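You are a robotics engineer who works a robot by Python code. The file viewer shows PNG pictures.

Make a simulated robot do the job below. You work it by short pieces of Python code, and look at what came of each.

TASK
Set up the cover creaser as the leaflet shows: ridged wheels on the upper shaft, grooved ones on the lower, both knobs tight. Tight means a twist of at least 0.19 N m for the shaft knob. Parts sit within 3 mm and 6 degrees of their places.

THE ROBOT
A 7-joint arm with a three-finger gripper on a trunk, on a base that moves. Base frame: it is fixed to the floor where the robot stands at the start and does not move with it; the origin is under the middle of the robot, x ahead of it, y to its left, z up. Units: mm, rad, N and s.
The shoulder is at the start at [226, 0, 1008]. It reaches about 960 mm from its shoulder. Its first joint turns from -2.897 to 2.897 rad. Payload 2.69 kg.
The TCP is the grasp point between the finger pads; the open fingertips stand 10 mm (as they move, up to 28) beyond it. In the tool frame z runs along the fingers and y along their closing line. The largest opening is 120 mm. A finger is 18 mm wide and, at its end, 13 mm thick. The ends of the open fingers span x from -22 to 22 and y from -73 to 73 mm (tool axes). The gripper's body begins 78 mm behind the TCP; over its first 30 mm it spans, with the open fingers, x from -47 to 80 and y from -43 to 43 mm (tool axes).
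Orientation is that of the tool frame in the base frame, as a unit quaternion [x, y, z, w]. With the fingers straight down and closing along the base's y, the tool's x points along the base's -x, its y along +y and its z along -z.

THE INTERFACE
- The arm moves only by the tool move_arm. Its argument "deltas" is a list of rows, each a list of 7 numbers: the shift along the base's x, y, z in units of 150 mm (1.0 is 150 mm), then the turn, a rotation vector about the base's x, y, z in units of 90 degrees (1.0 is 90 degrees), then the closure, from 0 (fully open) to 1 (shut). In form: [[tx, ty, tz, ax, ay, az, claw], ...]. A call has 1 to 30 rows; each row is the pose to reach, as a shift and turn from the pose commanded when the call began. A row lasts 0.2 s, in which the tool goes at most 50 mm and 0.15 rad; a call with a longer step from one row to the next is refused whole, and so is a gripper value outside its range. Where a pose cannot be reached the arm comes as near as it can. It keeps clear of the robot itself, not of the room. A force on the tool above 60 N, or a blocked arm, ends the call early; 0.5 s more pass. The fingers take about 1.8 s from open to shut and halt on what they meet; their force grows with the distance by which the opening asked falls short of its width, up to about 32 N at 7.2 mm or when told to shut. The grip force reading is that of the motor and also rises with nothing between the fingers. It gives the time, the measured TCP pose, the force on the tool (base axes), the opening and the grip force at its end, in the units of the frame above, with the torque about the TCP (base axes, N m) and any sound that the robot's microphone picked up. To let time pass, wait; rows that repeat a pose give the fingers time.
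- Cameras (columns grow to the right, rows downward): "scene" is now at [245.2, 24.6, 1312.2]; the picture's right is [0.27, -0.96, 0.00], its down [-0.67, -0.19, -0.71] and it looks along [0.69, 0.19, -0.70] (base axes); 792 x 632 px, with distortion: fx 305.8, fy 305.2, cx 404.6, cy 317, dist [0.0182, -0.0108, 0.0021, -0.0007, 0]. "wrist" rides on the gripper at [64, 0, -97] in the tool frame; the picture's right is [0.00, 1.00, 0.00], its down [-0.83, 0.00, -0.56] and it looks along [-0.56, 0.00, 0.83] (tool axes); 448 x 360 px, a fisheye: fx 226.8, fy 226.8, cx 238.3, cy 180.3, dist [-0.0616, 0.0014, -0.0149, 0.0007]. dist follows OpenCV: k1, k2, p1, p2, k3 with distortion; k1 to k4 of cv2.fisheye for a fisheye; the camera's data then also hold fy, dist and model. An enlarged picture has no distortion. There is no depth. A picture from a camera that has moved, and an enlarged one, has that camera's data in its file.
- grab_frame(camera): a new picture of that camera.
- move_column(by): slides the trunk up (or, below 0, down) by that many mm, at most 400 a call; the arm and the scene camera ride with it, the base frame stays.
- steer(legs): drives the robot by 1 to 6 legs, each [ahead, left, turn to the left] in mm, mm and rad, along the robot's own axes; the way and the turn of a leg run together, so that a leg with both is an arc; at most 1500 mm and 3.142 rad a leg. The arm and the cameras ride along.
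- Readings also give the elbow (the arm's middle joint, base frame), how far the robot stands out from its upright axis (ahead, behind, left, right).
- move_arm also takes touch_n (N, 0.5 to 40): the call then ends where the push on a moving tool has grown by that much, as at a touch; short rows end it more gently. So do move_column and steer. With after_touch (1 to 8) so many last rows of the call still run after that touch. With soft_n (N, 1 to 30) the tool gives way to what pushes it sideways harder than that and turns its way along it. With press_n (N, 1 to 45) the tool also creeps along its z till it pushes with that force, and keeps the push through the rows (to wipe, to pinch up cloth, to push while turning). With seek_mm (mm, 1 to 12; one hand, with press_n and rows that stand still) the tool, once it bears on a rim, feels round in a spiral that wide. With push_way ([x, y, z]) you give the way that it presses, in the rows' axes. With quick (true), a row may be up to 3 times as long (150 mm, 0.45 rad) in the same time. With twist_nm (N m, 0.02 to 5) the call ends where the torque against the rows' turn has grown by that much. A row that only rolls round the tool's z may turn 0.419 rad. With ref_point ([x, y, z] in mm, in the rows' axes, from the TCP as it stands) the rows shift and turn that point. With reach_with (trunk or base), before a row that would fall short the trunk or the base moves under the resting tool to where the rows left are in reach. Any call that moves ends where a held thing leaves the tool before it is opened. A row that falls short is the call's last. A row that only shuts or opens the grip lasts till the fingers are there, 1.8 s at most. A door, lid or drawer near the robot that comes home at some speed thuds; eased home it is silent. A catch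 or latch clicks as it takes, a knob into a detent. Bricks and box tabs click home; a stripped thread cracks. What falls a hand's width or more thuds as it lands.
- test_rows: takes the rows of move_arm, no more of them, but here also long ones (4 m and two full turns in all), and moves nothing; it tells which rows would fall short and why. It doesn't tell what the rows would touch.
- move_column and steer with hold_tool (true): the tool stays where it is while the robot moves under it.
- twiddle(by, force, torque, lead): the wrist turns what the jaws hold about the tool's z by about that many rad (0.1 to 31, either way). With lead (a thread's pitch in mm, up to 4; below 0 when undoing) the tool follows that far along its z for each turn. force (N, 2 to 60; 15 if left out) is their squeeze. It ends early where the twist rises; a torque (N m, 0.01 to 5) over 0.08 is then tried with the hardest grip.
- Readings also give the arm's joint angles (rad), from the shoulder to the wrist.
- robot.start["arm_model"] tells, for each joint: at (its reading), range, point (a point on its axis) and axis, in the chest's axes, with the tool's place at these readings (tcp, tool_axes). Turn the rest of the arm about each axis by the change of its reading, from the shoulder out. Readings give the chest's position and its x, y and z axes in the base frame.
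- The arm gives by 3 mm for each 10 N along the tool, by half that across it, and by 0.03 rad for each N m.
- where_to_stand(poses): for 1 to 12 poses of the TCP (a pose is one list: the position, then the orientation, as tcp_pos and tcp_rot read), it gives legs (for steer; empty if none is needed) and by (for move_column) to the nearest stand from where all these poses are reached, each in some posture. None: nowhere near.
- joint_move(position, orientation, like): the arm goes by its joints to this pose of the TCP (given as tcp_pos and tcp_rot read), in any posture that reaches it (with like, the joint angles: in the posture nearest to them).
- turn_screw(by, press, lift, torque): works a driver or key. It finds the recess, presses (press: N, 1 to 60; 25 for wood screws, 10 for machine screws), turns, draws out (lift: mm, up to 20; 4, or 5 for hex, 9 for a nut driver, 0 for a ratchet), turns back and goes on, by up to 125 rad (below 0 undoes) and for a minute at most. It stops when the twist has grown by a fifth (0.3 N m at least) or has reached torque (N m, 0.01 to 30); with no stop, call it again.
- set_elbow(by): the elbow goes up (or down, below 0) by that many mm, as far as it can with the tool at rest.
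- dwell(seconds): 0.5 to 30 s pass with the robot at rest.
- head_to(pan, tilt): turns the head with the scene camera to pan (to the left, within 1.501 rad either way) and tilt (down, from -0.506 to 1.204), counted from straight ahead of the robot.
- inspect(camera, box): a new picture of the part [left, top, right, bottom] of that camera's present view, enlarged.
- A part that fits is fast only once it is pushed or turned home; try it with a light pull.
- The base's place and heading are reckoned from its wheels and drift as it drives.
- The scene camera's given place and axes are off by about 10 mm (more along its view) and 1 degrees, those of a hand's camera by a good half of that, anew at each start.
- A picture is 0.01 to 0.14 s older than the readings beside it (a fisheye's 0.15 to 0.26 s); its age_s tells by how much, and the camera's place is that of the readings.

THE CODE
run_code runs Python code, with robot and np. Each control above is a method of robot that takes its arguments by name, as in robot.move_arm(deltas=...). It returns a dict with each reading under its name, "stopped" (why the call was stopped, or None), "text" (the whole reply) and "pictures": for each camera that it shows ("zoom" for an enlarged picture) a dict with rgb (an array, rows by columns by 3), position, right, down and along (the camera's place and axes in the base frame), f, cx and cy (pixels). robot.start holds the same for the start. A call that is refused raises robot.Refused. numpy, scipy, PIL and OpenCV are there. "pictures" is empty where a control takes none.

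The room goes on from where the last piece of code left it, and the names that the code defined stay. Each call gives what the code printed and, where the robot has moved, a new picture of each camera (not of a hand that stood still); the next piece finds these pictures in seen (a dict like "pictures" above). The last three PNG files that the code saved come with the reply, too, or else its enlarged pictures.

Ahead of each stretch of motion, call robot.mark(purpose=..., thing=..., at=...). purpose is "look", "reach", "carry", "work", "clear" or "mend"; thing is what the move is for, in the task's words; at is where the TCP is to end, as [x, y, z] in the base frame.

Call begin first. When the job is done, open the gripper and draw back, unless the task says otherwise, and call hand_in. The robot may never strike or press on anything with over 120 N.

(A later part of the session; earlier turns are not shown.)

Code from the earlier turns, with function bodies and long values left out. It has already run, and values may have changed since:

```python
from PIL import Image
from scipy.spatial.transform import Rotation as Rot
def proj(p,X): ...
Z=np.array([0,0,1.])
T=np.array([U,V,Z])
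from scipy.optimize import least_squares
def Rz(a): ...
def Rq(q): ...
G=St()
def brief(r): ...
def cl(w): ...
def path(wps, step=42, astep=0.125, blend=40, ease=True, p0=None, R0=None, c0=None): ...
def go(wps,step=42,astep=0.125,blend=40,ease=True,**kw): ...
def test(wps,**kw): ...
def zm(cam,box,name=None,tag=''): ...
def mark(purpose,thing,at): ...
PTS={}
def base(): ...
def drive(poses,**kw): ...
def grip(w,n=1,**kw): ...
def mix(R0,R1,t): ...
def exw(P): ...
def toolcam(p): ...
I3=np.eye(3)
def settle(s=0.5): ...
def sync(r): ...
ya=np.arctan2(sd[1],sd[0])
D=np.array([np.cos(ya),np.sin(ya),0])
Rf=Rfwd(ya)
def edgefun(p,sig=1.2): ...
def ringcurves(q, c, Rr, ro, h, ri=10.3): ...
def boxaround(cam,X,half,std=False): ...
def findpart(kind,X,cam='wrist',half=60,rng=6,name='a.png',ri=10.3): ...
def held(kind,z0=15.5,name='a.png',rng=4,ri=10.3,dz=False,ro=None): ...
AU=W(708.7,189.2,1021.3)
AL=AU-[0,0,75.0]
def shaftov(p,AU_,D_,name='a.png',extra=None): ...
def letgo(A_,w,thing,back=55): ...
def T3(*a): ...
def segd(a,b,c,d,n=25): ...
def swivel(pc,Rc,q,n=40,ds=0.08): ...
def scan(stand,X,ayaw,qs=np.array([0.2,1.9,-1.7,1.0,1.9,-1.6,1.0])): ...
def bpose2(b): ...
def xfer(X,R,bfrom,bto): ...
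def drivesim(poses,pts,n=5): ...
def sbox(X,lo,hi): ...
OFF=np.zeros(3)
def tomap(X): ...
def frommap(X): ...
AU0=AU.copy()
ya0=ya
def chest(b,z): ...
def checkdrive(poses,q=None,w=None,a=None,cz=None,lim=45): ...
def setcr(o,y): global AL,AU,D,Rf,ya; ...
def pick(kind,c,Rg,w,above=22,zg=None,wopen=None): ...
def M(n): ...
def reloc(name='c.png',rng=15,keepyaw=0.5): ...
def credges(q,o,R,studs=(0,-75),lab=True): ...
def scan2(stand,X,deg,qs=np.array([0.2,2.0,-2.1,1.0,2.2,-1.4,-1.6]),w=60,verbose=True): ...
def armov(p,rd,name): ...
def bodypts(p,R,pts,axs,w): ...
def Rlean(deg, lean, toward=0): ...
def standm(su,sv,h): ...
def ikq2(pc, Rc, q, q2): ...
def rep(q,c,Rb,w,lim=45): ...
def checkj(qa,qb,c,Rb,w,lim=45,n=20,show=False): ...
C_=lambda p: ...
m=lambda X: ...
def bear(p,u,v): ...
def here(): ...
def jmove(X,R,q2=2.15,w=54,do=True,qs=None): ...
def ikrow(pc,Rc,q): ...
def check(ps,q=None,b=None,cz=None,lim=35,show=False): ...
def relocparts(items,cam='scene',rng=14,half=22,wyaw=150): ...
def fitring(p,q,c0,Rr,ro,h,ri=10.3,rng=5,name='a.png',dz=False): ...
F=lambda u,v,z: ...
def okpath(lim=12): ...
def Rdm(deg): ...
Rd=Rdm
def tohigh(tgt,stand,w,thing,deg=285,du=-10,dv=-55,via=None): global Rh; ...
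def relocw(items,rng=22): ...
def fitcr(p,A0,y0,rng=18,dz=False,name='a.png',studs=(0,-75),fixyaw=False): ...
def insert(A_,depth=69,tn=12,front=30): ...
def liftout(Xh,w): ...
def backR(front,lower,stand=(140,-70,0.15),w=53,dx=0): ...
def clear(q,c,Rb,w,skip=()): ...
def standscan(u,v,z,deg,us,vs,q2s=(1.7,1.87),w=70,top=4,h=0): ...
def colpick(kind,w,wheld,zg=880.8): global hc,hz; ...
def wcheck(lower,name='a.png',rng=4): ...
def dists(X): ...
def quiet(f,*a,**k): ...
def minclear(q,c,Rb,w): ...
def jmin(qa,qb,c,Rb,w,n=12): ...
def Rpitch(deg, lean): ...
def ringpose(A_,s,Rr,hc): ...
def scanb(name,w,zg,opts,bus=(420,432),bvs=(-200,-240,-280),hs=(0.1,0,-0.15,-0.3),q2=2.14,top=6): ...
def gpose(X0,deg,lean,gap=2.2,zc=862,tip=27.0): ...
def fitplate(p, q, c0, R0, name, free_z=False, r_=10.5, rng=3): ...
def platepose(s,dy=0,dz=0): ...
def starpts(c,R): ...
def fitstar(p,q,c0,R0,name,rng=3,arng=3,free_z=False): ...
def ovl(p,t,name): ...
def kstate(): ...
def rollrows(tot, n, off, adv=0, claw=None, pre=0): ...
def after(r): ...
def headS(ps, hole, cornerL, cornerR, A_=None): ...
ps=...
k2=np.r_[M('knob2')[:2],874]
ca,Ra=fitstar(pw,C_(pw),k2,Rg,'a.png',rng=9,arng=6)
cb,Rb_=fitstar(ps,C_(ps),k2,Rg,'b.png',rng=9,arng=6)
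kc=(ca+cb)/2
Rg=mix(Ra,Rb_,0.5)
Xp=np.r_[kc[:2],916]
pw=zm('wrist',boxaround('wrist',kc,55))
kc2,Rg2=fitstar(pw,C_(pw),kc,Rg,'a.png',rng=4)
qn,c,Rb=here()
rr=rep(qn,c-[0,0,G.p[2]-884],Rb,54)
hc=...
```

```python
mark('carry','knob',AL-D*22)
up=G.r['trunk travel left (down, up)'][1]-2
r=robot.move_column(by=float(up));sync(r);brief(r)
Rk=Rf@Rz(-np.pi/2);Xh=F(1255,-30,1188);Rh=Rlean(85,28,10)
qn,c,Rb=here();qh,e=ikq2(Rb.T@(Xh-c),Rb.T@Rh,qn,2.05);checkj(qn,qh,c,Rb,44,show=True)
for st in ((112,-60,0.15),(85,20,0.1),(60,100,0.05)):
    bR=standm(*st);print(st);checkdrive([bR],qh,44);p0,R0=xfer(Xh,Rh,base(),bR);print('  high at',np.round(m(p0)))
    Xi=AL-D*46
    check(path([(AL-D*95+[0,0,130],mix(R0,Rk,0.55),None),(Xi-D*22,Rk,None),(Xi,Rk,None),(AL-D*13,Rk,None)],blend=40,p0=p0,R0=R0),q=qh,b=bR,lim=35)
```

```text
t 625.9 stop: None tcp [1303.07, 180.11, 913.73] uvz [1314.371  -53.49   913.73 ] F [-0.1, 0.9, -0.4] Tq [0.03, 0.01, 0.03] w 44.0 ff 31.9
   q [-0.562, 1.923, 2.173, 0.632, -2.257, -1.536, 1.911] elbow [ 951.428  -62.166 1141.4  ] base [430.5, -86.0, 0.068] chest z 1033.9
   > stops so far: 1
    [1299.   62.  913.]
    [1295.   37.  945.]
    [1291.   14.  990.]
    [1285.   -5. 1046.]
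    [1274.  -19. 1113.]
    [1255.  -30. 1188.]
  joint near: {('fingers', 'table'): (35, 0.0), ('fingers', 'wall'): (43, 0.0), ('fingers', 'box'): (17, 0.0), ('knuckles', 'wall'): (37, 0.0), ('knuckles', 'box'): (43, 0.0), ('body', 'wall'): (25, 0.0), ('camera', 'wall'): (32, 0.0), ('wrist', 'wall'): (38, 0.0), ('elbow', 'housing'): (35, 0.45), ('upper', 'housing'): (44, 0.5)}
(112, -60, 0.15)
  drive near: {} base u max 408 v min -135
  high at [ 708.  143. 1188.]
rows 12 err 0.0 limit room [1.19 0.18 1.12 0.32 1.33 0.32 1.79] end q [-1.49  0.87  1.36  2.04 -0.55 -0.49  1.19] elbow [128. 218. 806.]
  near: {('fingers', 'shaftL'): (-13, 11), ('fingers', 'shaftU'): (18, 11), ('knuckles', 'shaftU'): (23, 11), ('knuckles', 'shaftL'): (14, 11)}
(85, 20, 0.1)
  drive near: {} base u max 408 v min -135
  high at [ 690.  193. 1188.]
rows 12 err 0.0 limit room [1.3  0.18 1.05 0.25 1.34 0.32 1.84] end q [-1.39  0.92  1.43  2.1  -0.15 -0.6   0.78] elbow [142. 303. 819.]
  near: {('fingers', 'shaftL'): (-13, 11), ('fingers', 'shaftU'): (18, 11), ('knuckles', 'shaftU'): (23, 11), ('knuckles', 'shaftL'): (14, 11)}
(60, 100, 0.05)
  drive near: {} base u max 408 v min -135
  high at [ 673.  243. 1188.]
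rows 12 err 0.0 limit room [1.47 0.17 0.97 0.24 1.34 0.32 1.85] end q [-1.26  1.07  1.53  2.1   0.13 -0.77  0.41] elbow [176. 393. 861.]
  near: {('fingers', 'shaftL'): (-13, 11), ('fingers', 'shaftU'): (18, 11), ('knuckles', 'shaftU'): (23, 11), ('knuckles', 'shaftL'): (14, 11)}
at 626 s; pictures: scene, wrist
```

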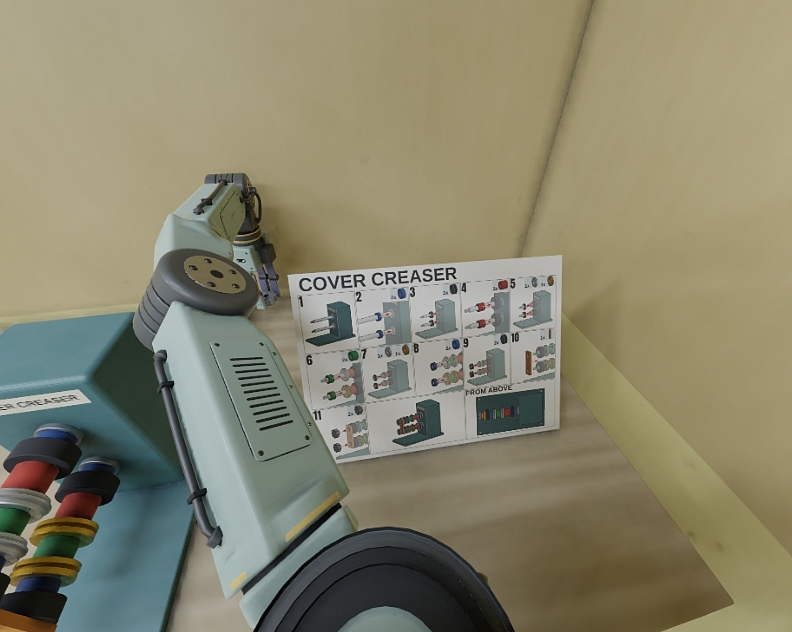

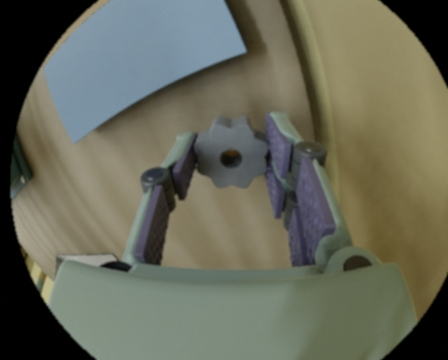

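```python
jmove(Xh,Rh,2.07,w=44);bR=standm(85,20,0.1);checkdrive([bR],w=44)
if G.r['joint angles'][1]>1.95:
    drive([bR]);settle()
    o,y=reloc('b.png',rng=22);print(G.score)
    pw=zm('wrist',boxaround('wrist',AU+D*20,50),'a.png')
    p=zm('wrist',[232-60,155-60,232+60,155+60]);hc,Rk_=fitstar(p,toolcam(p),hc,I3,'c.png',rng=2,arng=3);print(hc)
```

```text
like [-0.85  2.07  1.21  1.19 -1.6  -1.7   1.23] e0.0
  joint near: {('fingers', 'table'): (35, 0.0), ('fingers', 'wall'): (43, 0.0), ('fingers', 'box'): (17, 0.0), ('knuckles', 'wall'): (37, 0.0), ('knuckles', 'box'): (43, 0.0), ('body', 'wall'): (25, 0.0), ('camera', 'wall'): (32, 0.0), ('wrist', 'wall'): (38, 0.0), ('elbow', 'housing'): (35, 0.25)}
t 628.0 stop: None tcp [1266.83, 83.68, 1188.39] uvz [1261.627 -141.979 1188.39 ] F [-0.5, 0.3, -0.8] Tq [0.01, -0.02, 0.02] w 44.0 ff 31.3
   q [-0.862, 2.094, 1.244, 1.192, -1.641, -1.669, 1.234] elbow [ 876.909   -1.41  1226.3  ] base [430.5, -86.0, 0.068] chest z 1034.5
   > stops so far: 1
  now near {}
  drive near: {} base u max 408 v min -135
legs [[-541.887  157.455    0.108]]
t 631.3 stop: None tcp [700.22, 259.91, 1188.12] uvz [ 735.18   131.804 1188.12 ] F [0.4, 0.5, -0.7] Tq [0.06, 0.0, -0.01] w 44.0 ff 31.4
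   q [-0.86, 2.094, 1.246, 1.19, -1.642, -1.669, 1.234] elbow [ 337.411  231.407 1223.1  ] base [-118.1, 0.7, 0.174] chest z 1034.3
   > stops so far: 1
creaser shift along,left 2.5 -1.5 dz 0.0 yaw -0.38 deg score 604
604.1069845796302
star shift [0.059 0.131] turn deg 0.81 dz 0
[0.167 0.151 8.79 ]
at 632 s; pictures: scene, wrist, b.png, a.png, c.png
```

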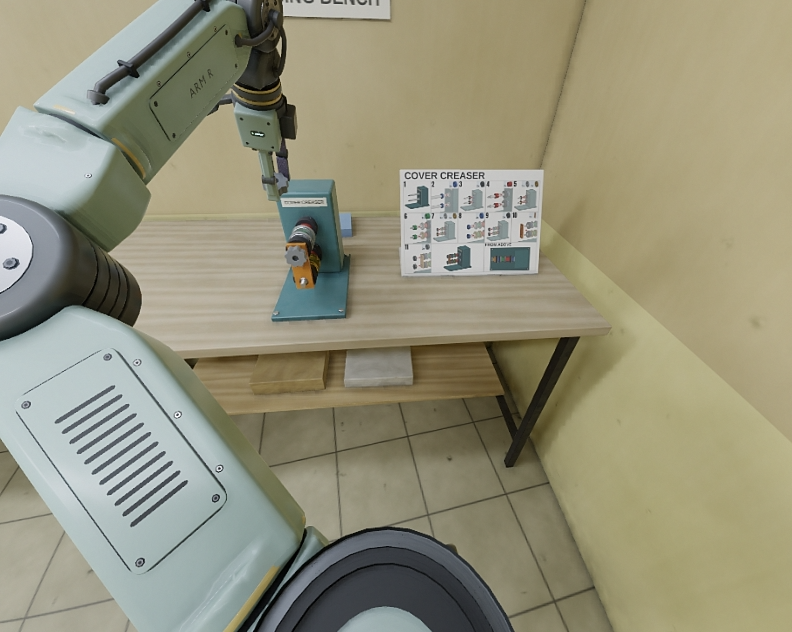

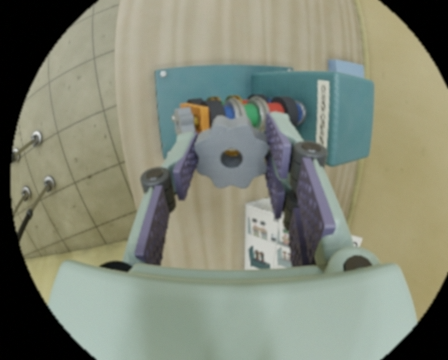

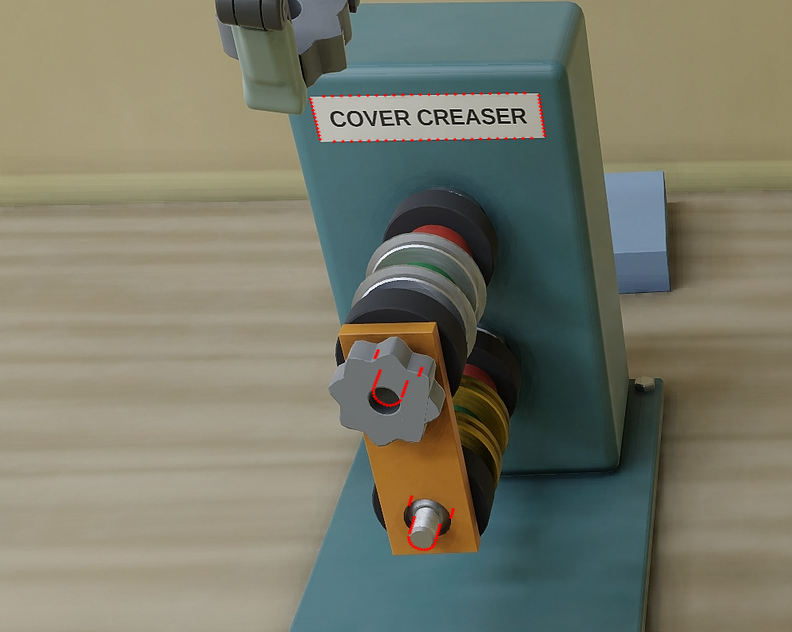

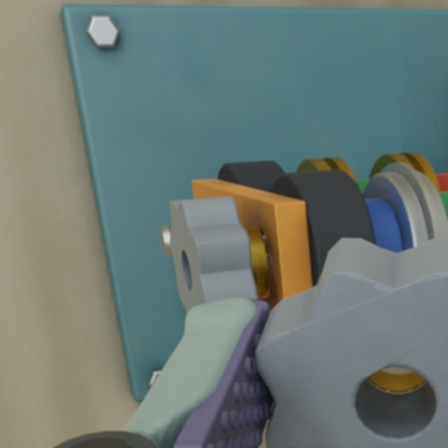

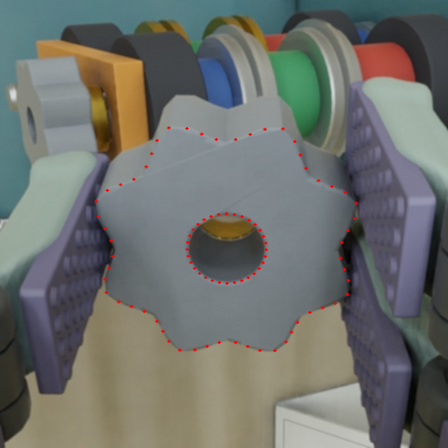

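```python
pw=zm('wrist',[172,100,212,140],'a.png')
im=Image.open('a.png').resize((896,896),Image.BICUBIC);a_=np.array(im).astype(float);Image.fromarray(np.clip((a_/255)**0.7*255,0,255).astype(np.uint8)).save('a.png')
```

```text
at 632 s; pictures: a.png
```

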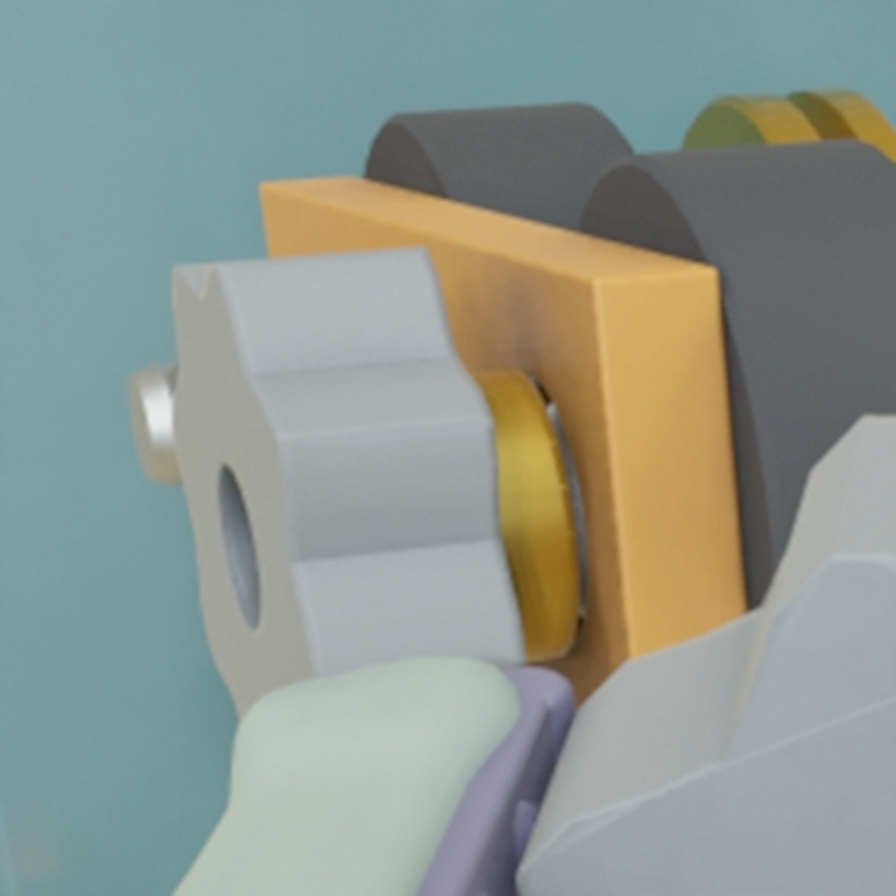

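```python
setcr(o+D*1.5,y+np.radians(0.15));Rk=Rf@Rz(-np.pi/2)
def knobpose2(A_,s,dy=0,dz=-0.7): return A_+D*(s-24)+Rz(ya)@[0,dy,dz]-Rk@hc
Xi=knobpose2(AL,-22)
wp=[(AL-D*98+[0,0,130],mix(G.R,Rk,0.55),None),(Xi-D*20,Rk,None),(Xi,Rk,None)]
q=check(path(wp,blend=35),lim=40);test(wp,blend=35)
if okpath(15):
    go(wp,blend=35);settle();print('off',Rf.T@(G.p-Xi),'tilt',np.degrees(Rot.from_matrix(Rk.T@G.R).as_rotvec()))
    ps=zm('scene',[268,235,338,312],'b.png');pw=zm('wrist',[232-45,125-45,232+45,125+45],'a.png');pu=zm('wrist',[270,60,360,150],'c.png')
```

```text
AU [ 744.012  129.222 1021.3  ] yaw 4.827321721569982 OFF [-52.582  57.17    0.106]
rows 11 err 0.0 limit room [1.26 0.14 1.   0.22 1.28 0.37 1.84] end q [-1.56  0.94  1.54  2.23 -0.14 -0.6   0.75] elbow [101. 307. 823.]
  near: {('fingers', 'shaftL'): (21, 10), ('fingers', 'shaftU'): (31, 10)}
every row is in reach
t 634.5 stop: None tcp [653.06, 255.22, 944.95] uvz [687.934 135.539 944.95 ] F [-0.6, -0.2, -0.9] Tq [0.03, 0.03, -0.03] w 44.0 ff 32.1
   q [-1.557, 0.853, 1.499, 2.232, -0.211, -0.614, 0.894] elbow [149.889 293.191 803.3  ] base [-118.6, 0.7, 0.174] chest z 1036.4
   > joints allow a turn about the tool's z of: [4.014, -4.887]
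   > stops so far: 1
off [-0.323 -1.382 -1.893] tilt [0.131 0.047 0.136]
at 635 s; pictures: scene, wrist, b.png, a.png, c.png
```

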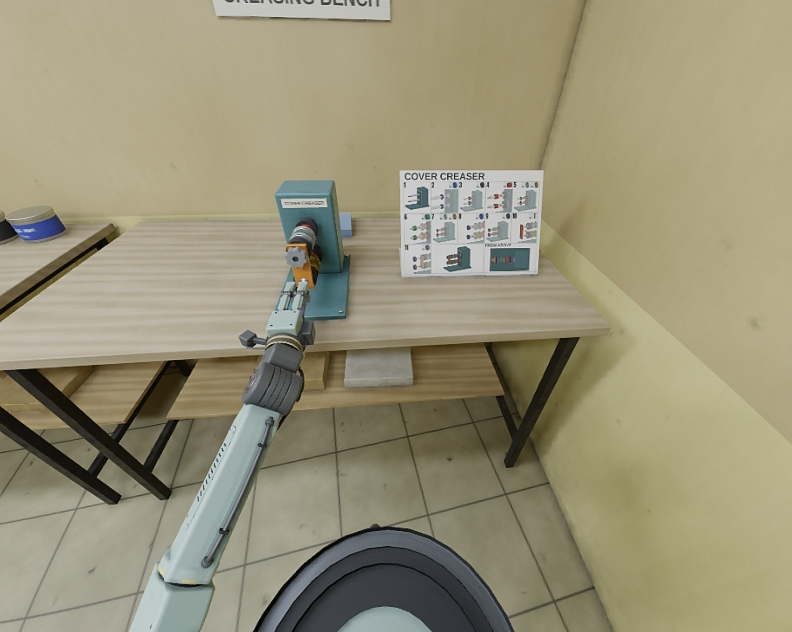

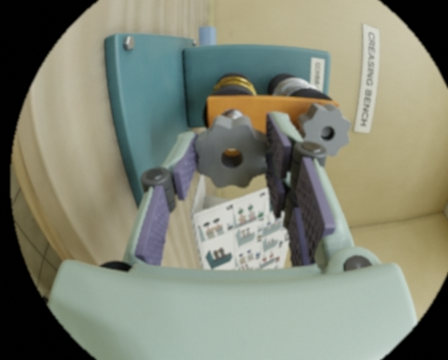

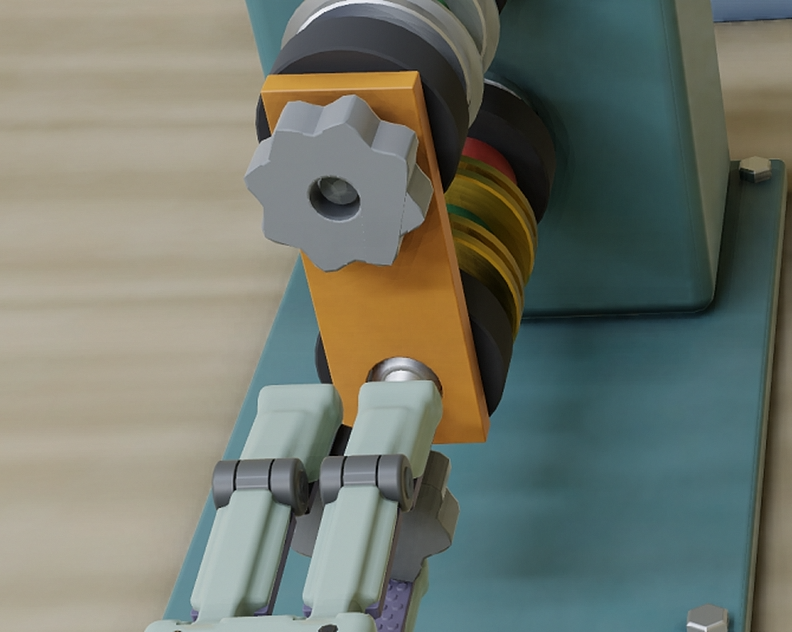

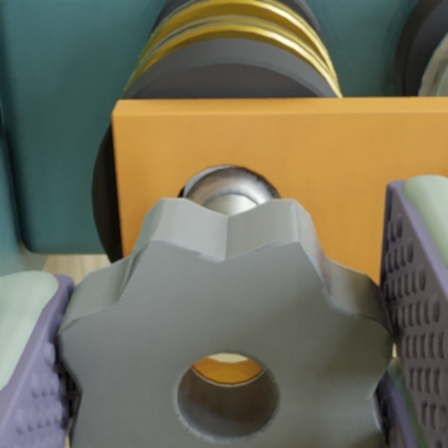

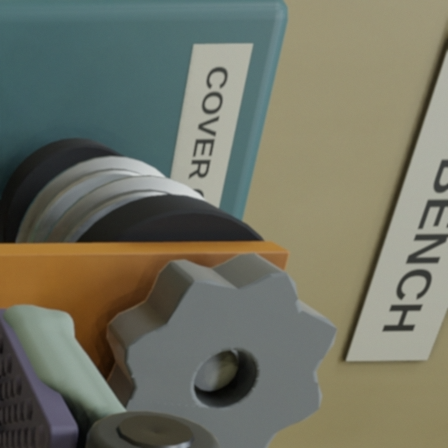

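```python
qw,qu=C_(pw),C_(pu);Lf=-Rf[:,1]
def res(x,show=False):
    A_=AU+Rz(ya)@x[:3];sk,sp,pz,py=x[3:7]
    r_=[*(proj(qu,A_+D*sk)[0]-[226,378])/6,
        *(proj(qw,A_+D*sp+Lf*(19.7+py)+Z*(-37.5-57+pz))[0]-[112,117])/6,
        *(proj(qu,A_+D*sp+Lf*(19.7+py)+Z*(-37.5+57+pz))[0]-[288,255])/6,
        (proj(qw,A_+D*19-Z*75)[0][0]-231)/6,(proj(qw,A_+D*19-Z*75+Lf*6)[0][1]-194)/8,
        (sk+5.5)/2,(sp-19.7)/1.5,(pz+0.6)/0.8,py/0.8]
    return np.array(r_)
s=least_squares(res,[0,0,0,-5.5,19.7,-0.6,0]);print(np.round(s.x,2),np.round(s.fun,2))
ovl(pw,s.x[:3],'a.png');ovl(pu,s.x[:3],'c.png')
A2=AL+Rz(ya)@s.x[:3];print('knob centre now, against the stud (up,right,along)',Rf.T@(G.p+G.R@hc-A2))
```

```text
[ 0.12  0.77 -1.66 -5.28 19.64 -0.75 -0.22] [-0.33  0.49  0.1  -0.24  0.19 -0.1   0.02 -0.13  0.11 -0.04 -0.19 -0.28]
knob centre now, against the stud (up,right,along) [  0.62   -0.619 -48.013]
at 635 s; pictures: a.png, c.png
```

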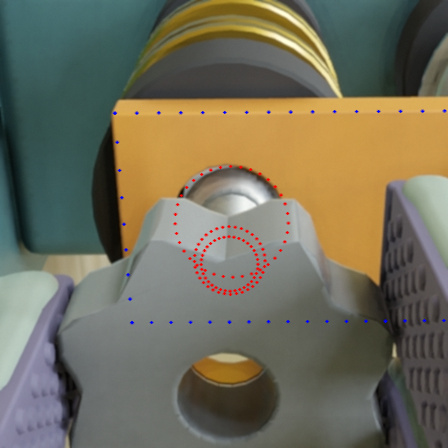

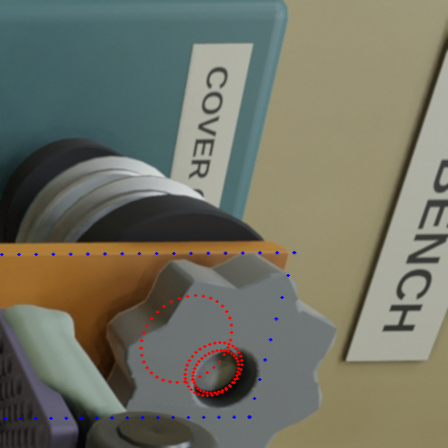

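```python
def kstate():
    s_=Rf.T@(G.meas+Rq(G.r['tcp_rot'])@hc-A2);print('knob centre (up,right)',s_[:2],'hub at %.2f'%(s_[2]+24),'F(up,right,along)',Rf.T@G.r['ft_force'],'Tq',Rf.T@G.r['ft_torque'])
r=go([(knobpose2(A2,-7,0,0),Rk,None),(knobpose2(A2,18,0,0),Rk,None)],step=4.5,blend=2,touch_n=5);kstate()
pw=zm('wrist',[232-60,150-60,232+60,150+60],'a.png')
```

```text
t 637.6 stop: stopped in row 10: the force on the tool changed by as much as was asked; the commanded pose now lies on the row's line, as far along as the tool got tcp [687.39, 257.06, 945.78] uvz [722.048 131.271 945.78 ] F [-1.4, 0.2, -0.2] Tq [-0.05, -0.04, 0.0] w 44.0 ff 31.7
   q [-1.436, 0.86, 1.433, 2.133, -0.187, -0.604, 0.876] elbow [185.075 288.282 804.6  ] base [-118.5, 0.7, 0.174] chest z 1036.5
   > joints allow a turn about the tool's z of: [4.014, -4.887]
   > stops so far: 1
   > stopped in row 10: the force on the tool changed by as much as was asked; the commanded pose now lies on the row's line, as far along as the tool got
knob centre (up,right) [1.297 0.595] hub at 10.61 F(up,right,along) [-0.2   -0.317 -1.378] Tq [ 0.     0.036 -0.053]
at 638 s; pictures: scene, wrist, a.png
```

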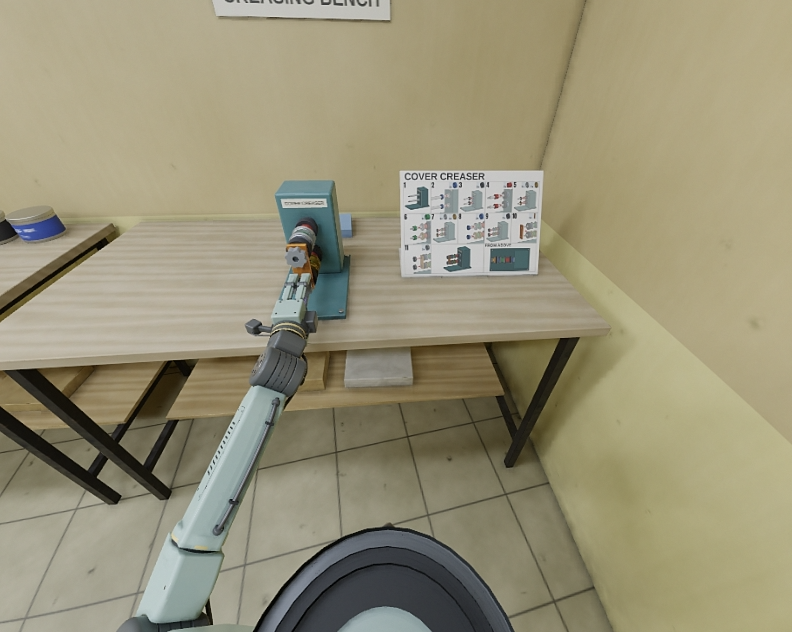

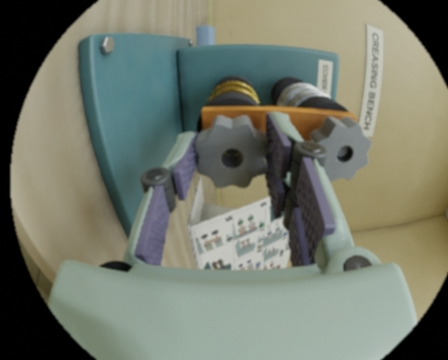

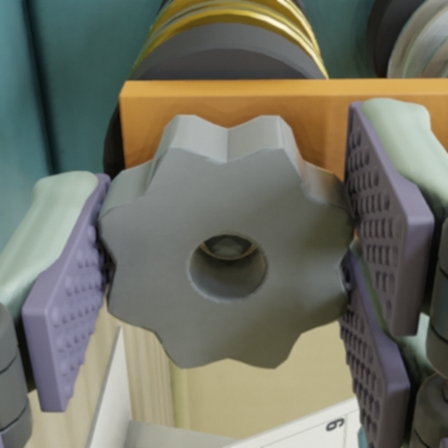

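```python
mark('work','knob',A2-D*13)
r=robot.move_arm(deltas=rollrows(2.0,9,[0,0],pre=3),press_n=6,twist_nm=0.2);after(r);print(rep(*here(),44))
pw=zm('wrist',[232-60,150-60,232+60,150+60],'a.png');ps=zm('scene',[268,235,338,312],'b.png')
```

```text
t 640.4 stop: None tcp [689.73, 257.65, 946.02] uvz [724.455 131.437 946.02 ] F [-4.9, 0.4, 0.8] Tq [-0.03, -0.14, 0.01] w 44.0 ff 31.8
   q [-1.398, 1.543, 1.813, 2.129, 0.394, -0.681, 1.689] elbow [ 206.869  368.186 1017.3  ] base [-118.6, 0.7, 0.174] chest z 1036.5
   > joints allow a turn about the tool's z of: [2.094, -6.283]
   > stops so far: 1
knob centre (up,right) [1.484 0.621] hub at 12.99 F(up,right,along) [ 0.8   -0.811 -4.849] Tq [ 0.01   0.137 -0.042]
roll from camera-up 0.42
{('fingers', 'shaftU'): 20, ('fingers', 'shaftL'): -6, ('knuckles', 'shaftU'): 32, ('knuckles', 'shaftL'): 22}
at 640 s; pictures: scene, wrist, a.png, b.png
```

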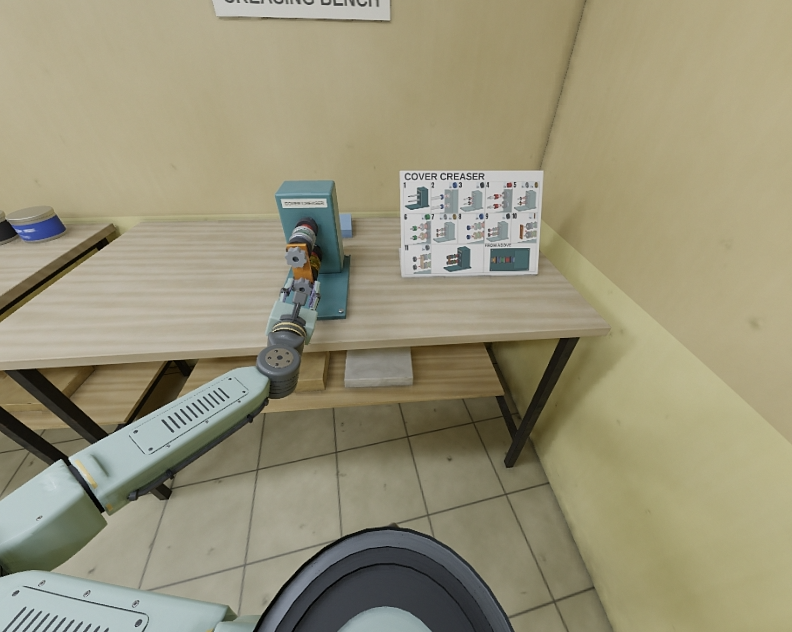

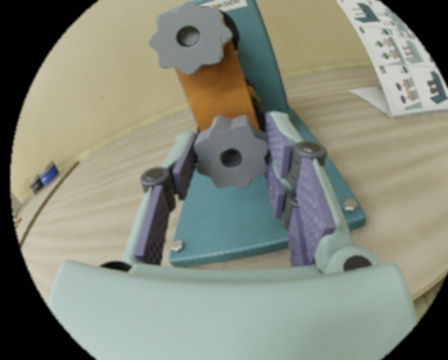

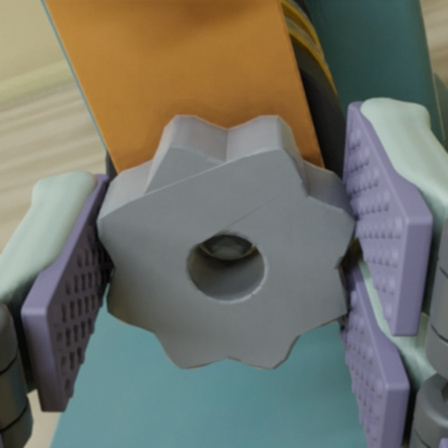

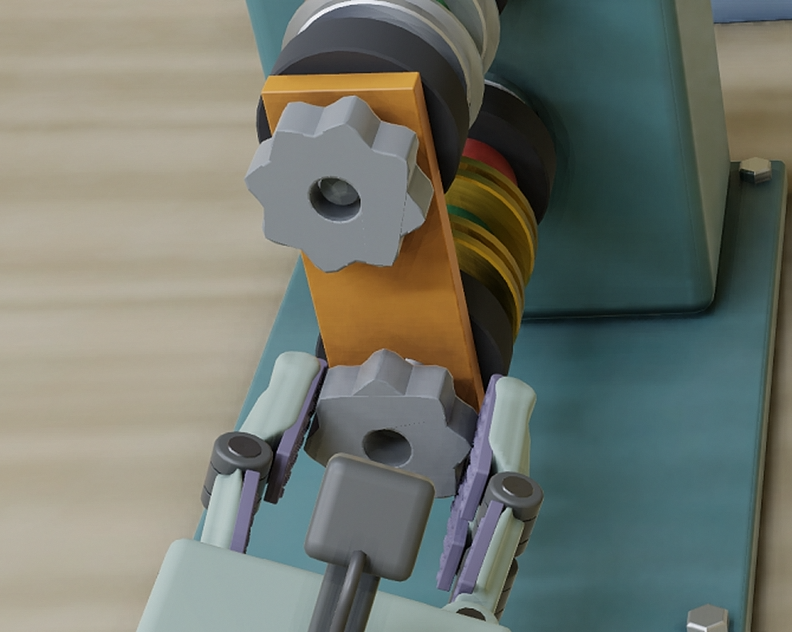

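```python
r=robot.twiddle(by=28.0,force=18,torque=0.3,lead=1.75);after(r);print(rep(*here(),64))
pw=zm('wrist',[232-60,150-60,232+60,150+60],'a.png');ps=zm('scene',[268,235,338,312],'b.png')
```

```text
t 701.5 stop: None tcp [694.85, 257.3, 946.26] uvz [729.432 130.186 946.26 ] F [-0.6, -0.8, -0.2] Tq [0.02, 0.0, 0.0] w 64.1 ff 0.0
   q [-1.119, 2.084, 2.232, 2.115, 0.562, -0.979, 2.719] elbow [ 277.98   298.085 1195.9  ] base [-118.6, 0.7, 0.174] chest z 1037.6
   > mean force: [0.18, 0.07, -0.13]
   > stops so far: 1
   > fingers rolled: 17.453
   > strokes: 7
knob centre (up,right) [1.454 1.228] hub at 18.07 F(up,right,along) [-0.2    0.747 -0.665] Tq [0.    0.002 0.02 ]
roll from camera-up 2.18
{('fingers', 'foot'): 31, ('fingers', 'shaftU'): 1, ('fingers', 'shaftL'): 4, ('knuckles', 'foot'): 33, ('knuckles', 'shaftU'): 19, ('knuckles', 'shaftL'): 22}
at 702 s; pictures: scene, wrist, a.png, b.png
```

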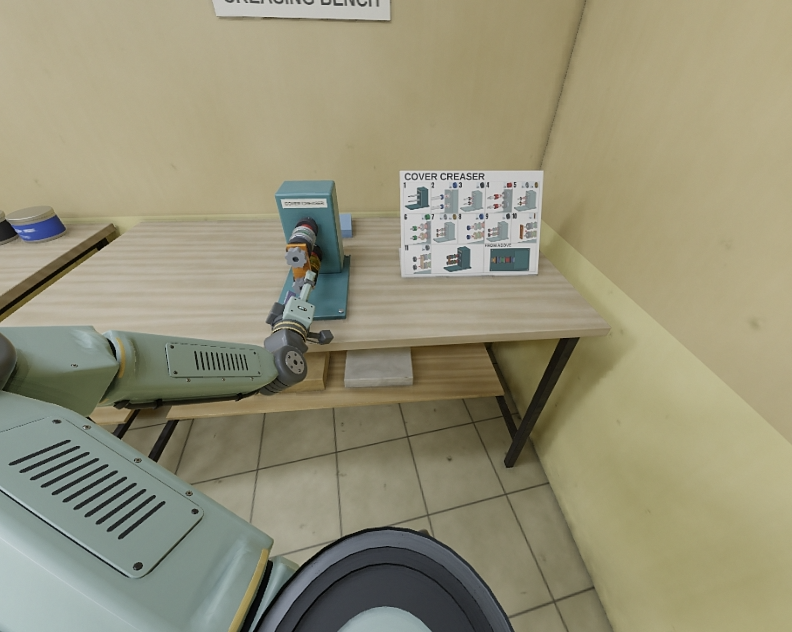

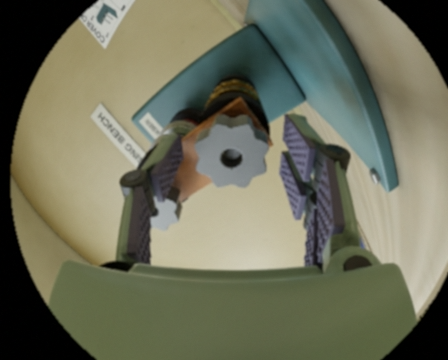

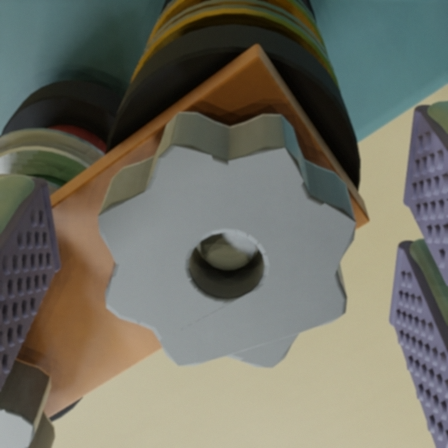

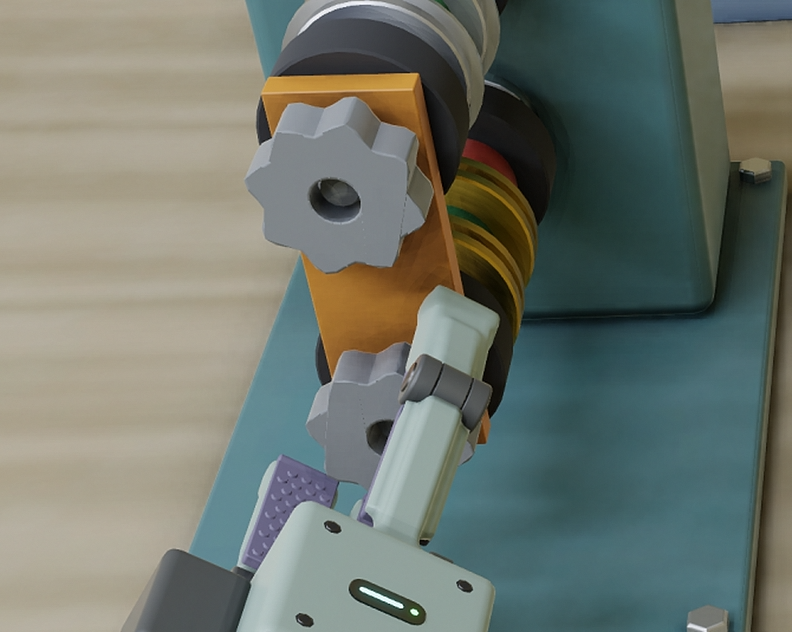

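```python
r=robot.twiddle(by=12.0,force=18,torque=0.3,lead=1.75);after(r);print(rep(*here(),64))
pw=zm('wrist',[232-60,150-60,232+60,150+60],'a.png');ps=zm('scene',[268,235,338,312],'b.png')
```

```text
t 734.9 stop: the twist at the wrist rose to the torque asked for tcp [695.51, 258.58, 945.77] uvz [730.308 131.329 945.77 ] F [0.6, -0.5, -0.3] Tq [-0.03, 0.0, 0.0] w 65.4 ff 0.1
   q [-1.36, 1.625, 1.859, 2.11, 0.436, -0.712, 1.731] elbow [ 219.544  362.958 1046.6  ] base [-118.6, 0.7, 0.174] chest z 1037.6
   > mean force: [0.07, -0.04, -0.13]
   > stops so far: 1
   > fingers rolled: 5.411
   > strokes: 4
   > stopped: the twist at the wrist rose to the torque asked for
knob centre (up,right) [1.212 0.172] hub at 18.83 F(up,right,along) [-0.3    0.549  0.556] Tq [ 0.    -0.003 -0.03 ]
roll from camera-up 0.59
{('fingers', 'foot'): 37, ('fingers', 'shaftU'): 13, ('fingers', 'shaftL'): 4, ('knuckles', 'foot'): 39, ('knuckles', 'shaftU'): 23, ('knuckles', 'shaftL'): 20}
at 735 s; pictures: scene, wrist, a.png, b.png
```

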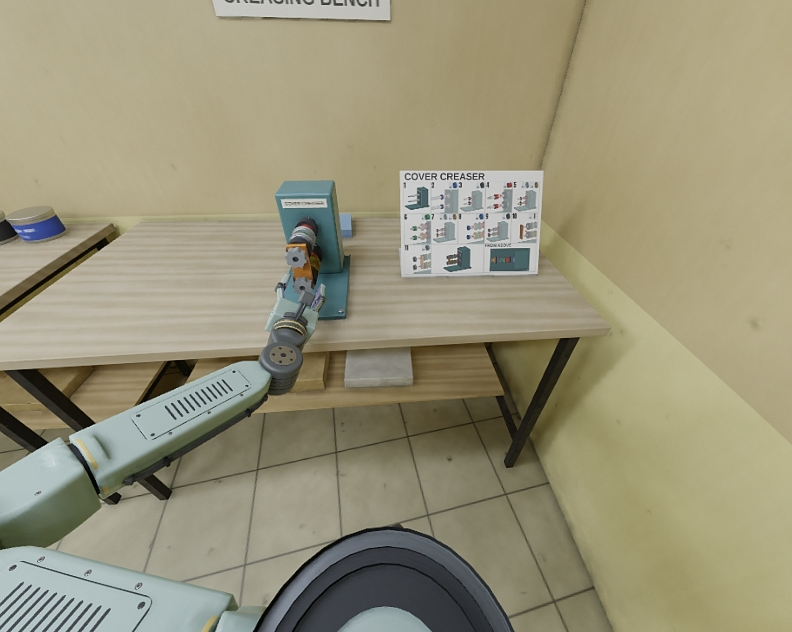

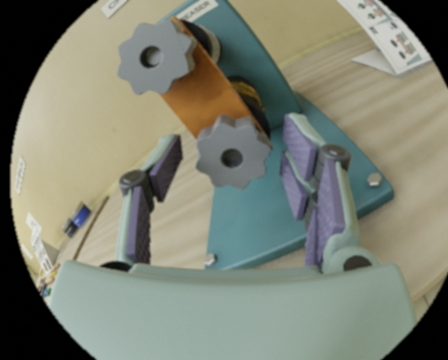

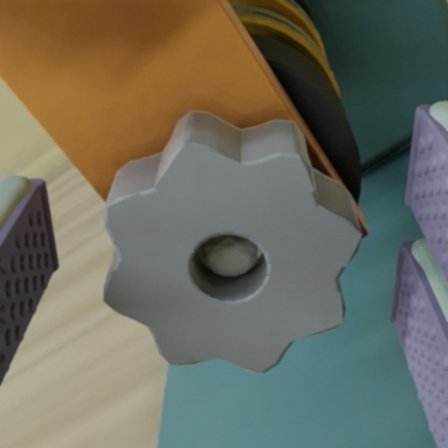

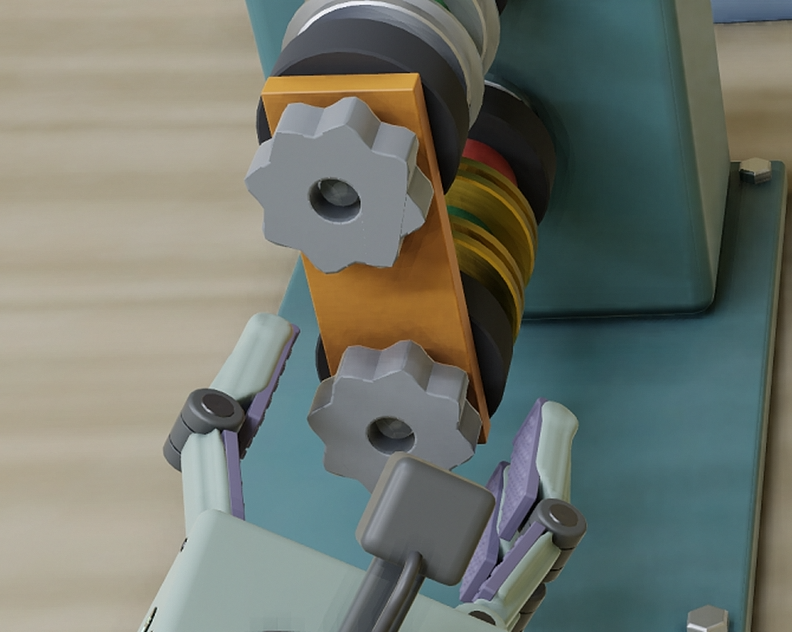

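```python
Xb=G.p-D*100+[0,0,12];wp=[(G.p-D*40,G.R,None),(Xb,G.R,cl(80))]
q=check(path(wp,blend=20),lim=30);test(wp,blend=20)
mark('clear','knob',Xb);r=go(wp,blend=20);settle();print(rep(*here(),80,lim=80))
ps=zm('scene',[255,175,365,325],'a.png');pw=zm('wrist',boxaround('wrist',(AU+AL)/2,75),'b.png');pl=zm('scene',[425,235,545,282],'c.png')
```

```text
rows 4 err 0.0 limit room [1.24 0.5  0.69 0.17 2.38 1.27 1.27] end q [-1.62  1.66  1.88  2.39  0.48 -0.73  1.73] elbow [  69.  375. 1061.]
  near: {('fingers', 'shaftU'): (17, 0), ('fingers', 'shaftL'): (-2, 0)}
every row is in reach
t 736.7 stop: None tcp [596.29, 250.05, 955.62] uvz [631.146 140.504 955.62 ] F [0.7, -1.1, 0.4] Tq [-0.02, -0.01, 0.01] w 80.3 ff 0.1
   q [-1.621, 1.667, 1.881, 2.393, 0.489, -0.737, 1.735] elbow [ 128.553  382.988 1061.2  ] base [-118.6, 0.7, 0.174] chest z 1037.6
   > joints allow a turn about the tool's z of: [0.873, -6.283]
   > stops so far: 1
{}
at 737 s; pictures: scene, wrist, a.png, b.png, c.png
```

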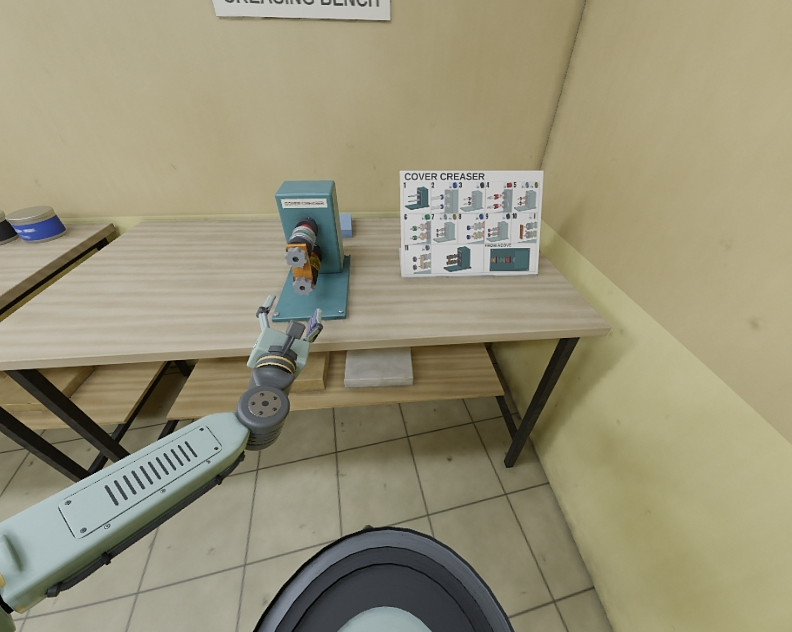

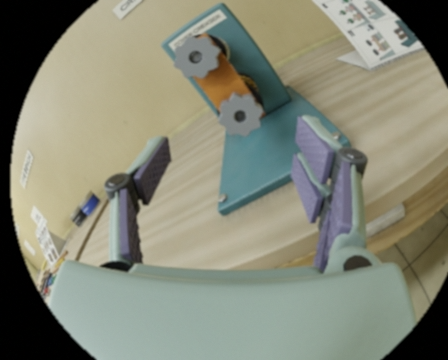

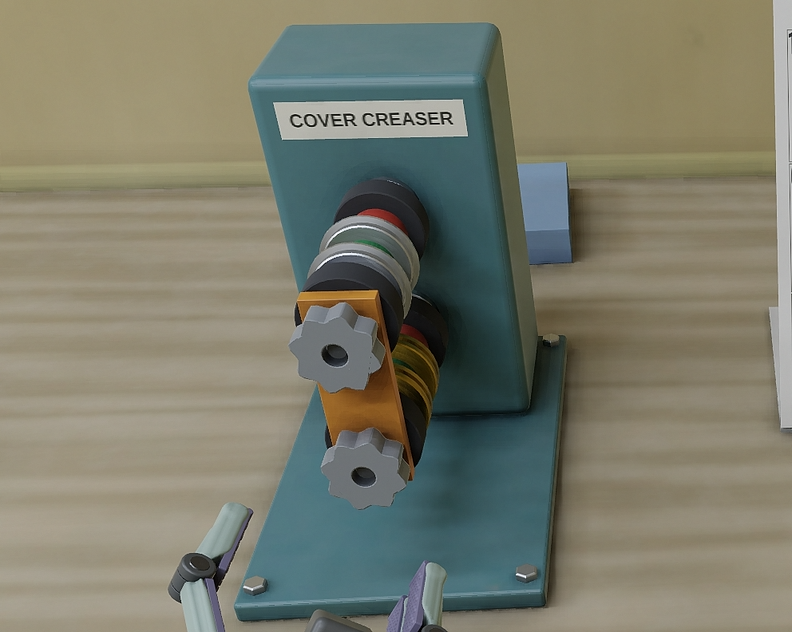

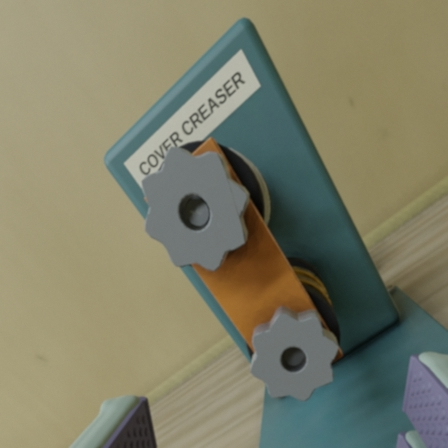

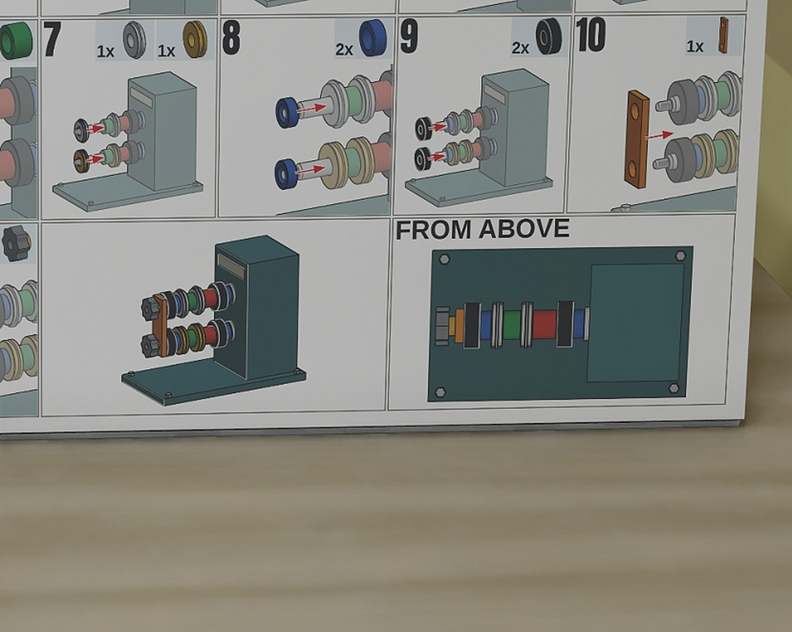

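Request:
hand_in()

```text
Handed in.
```

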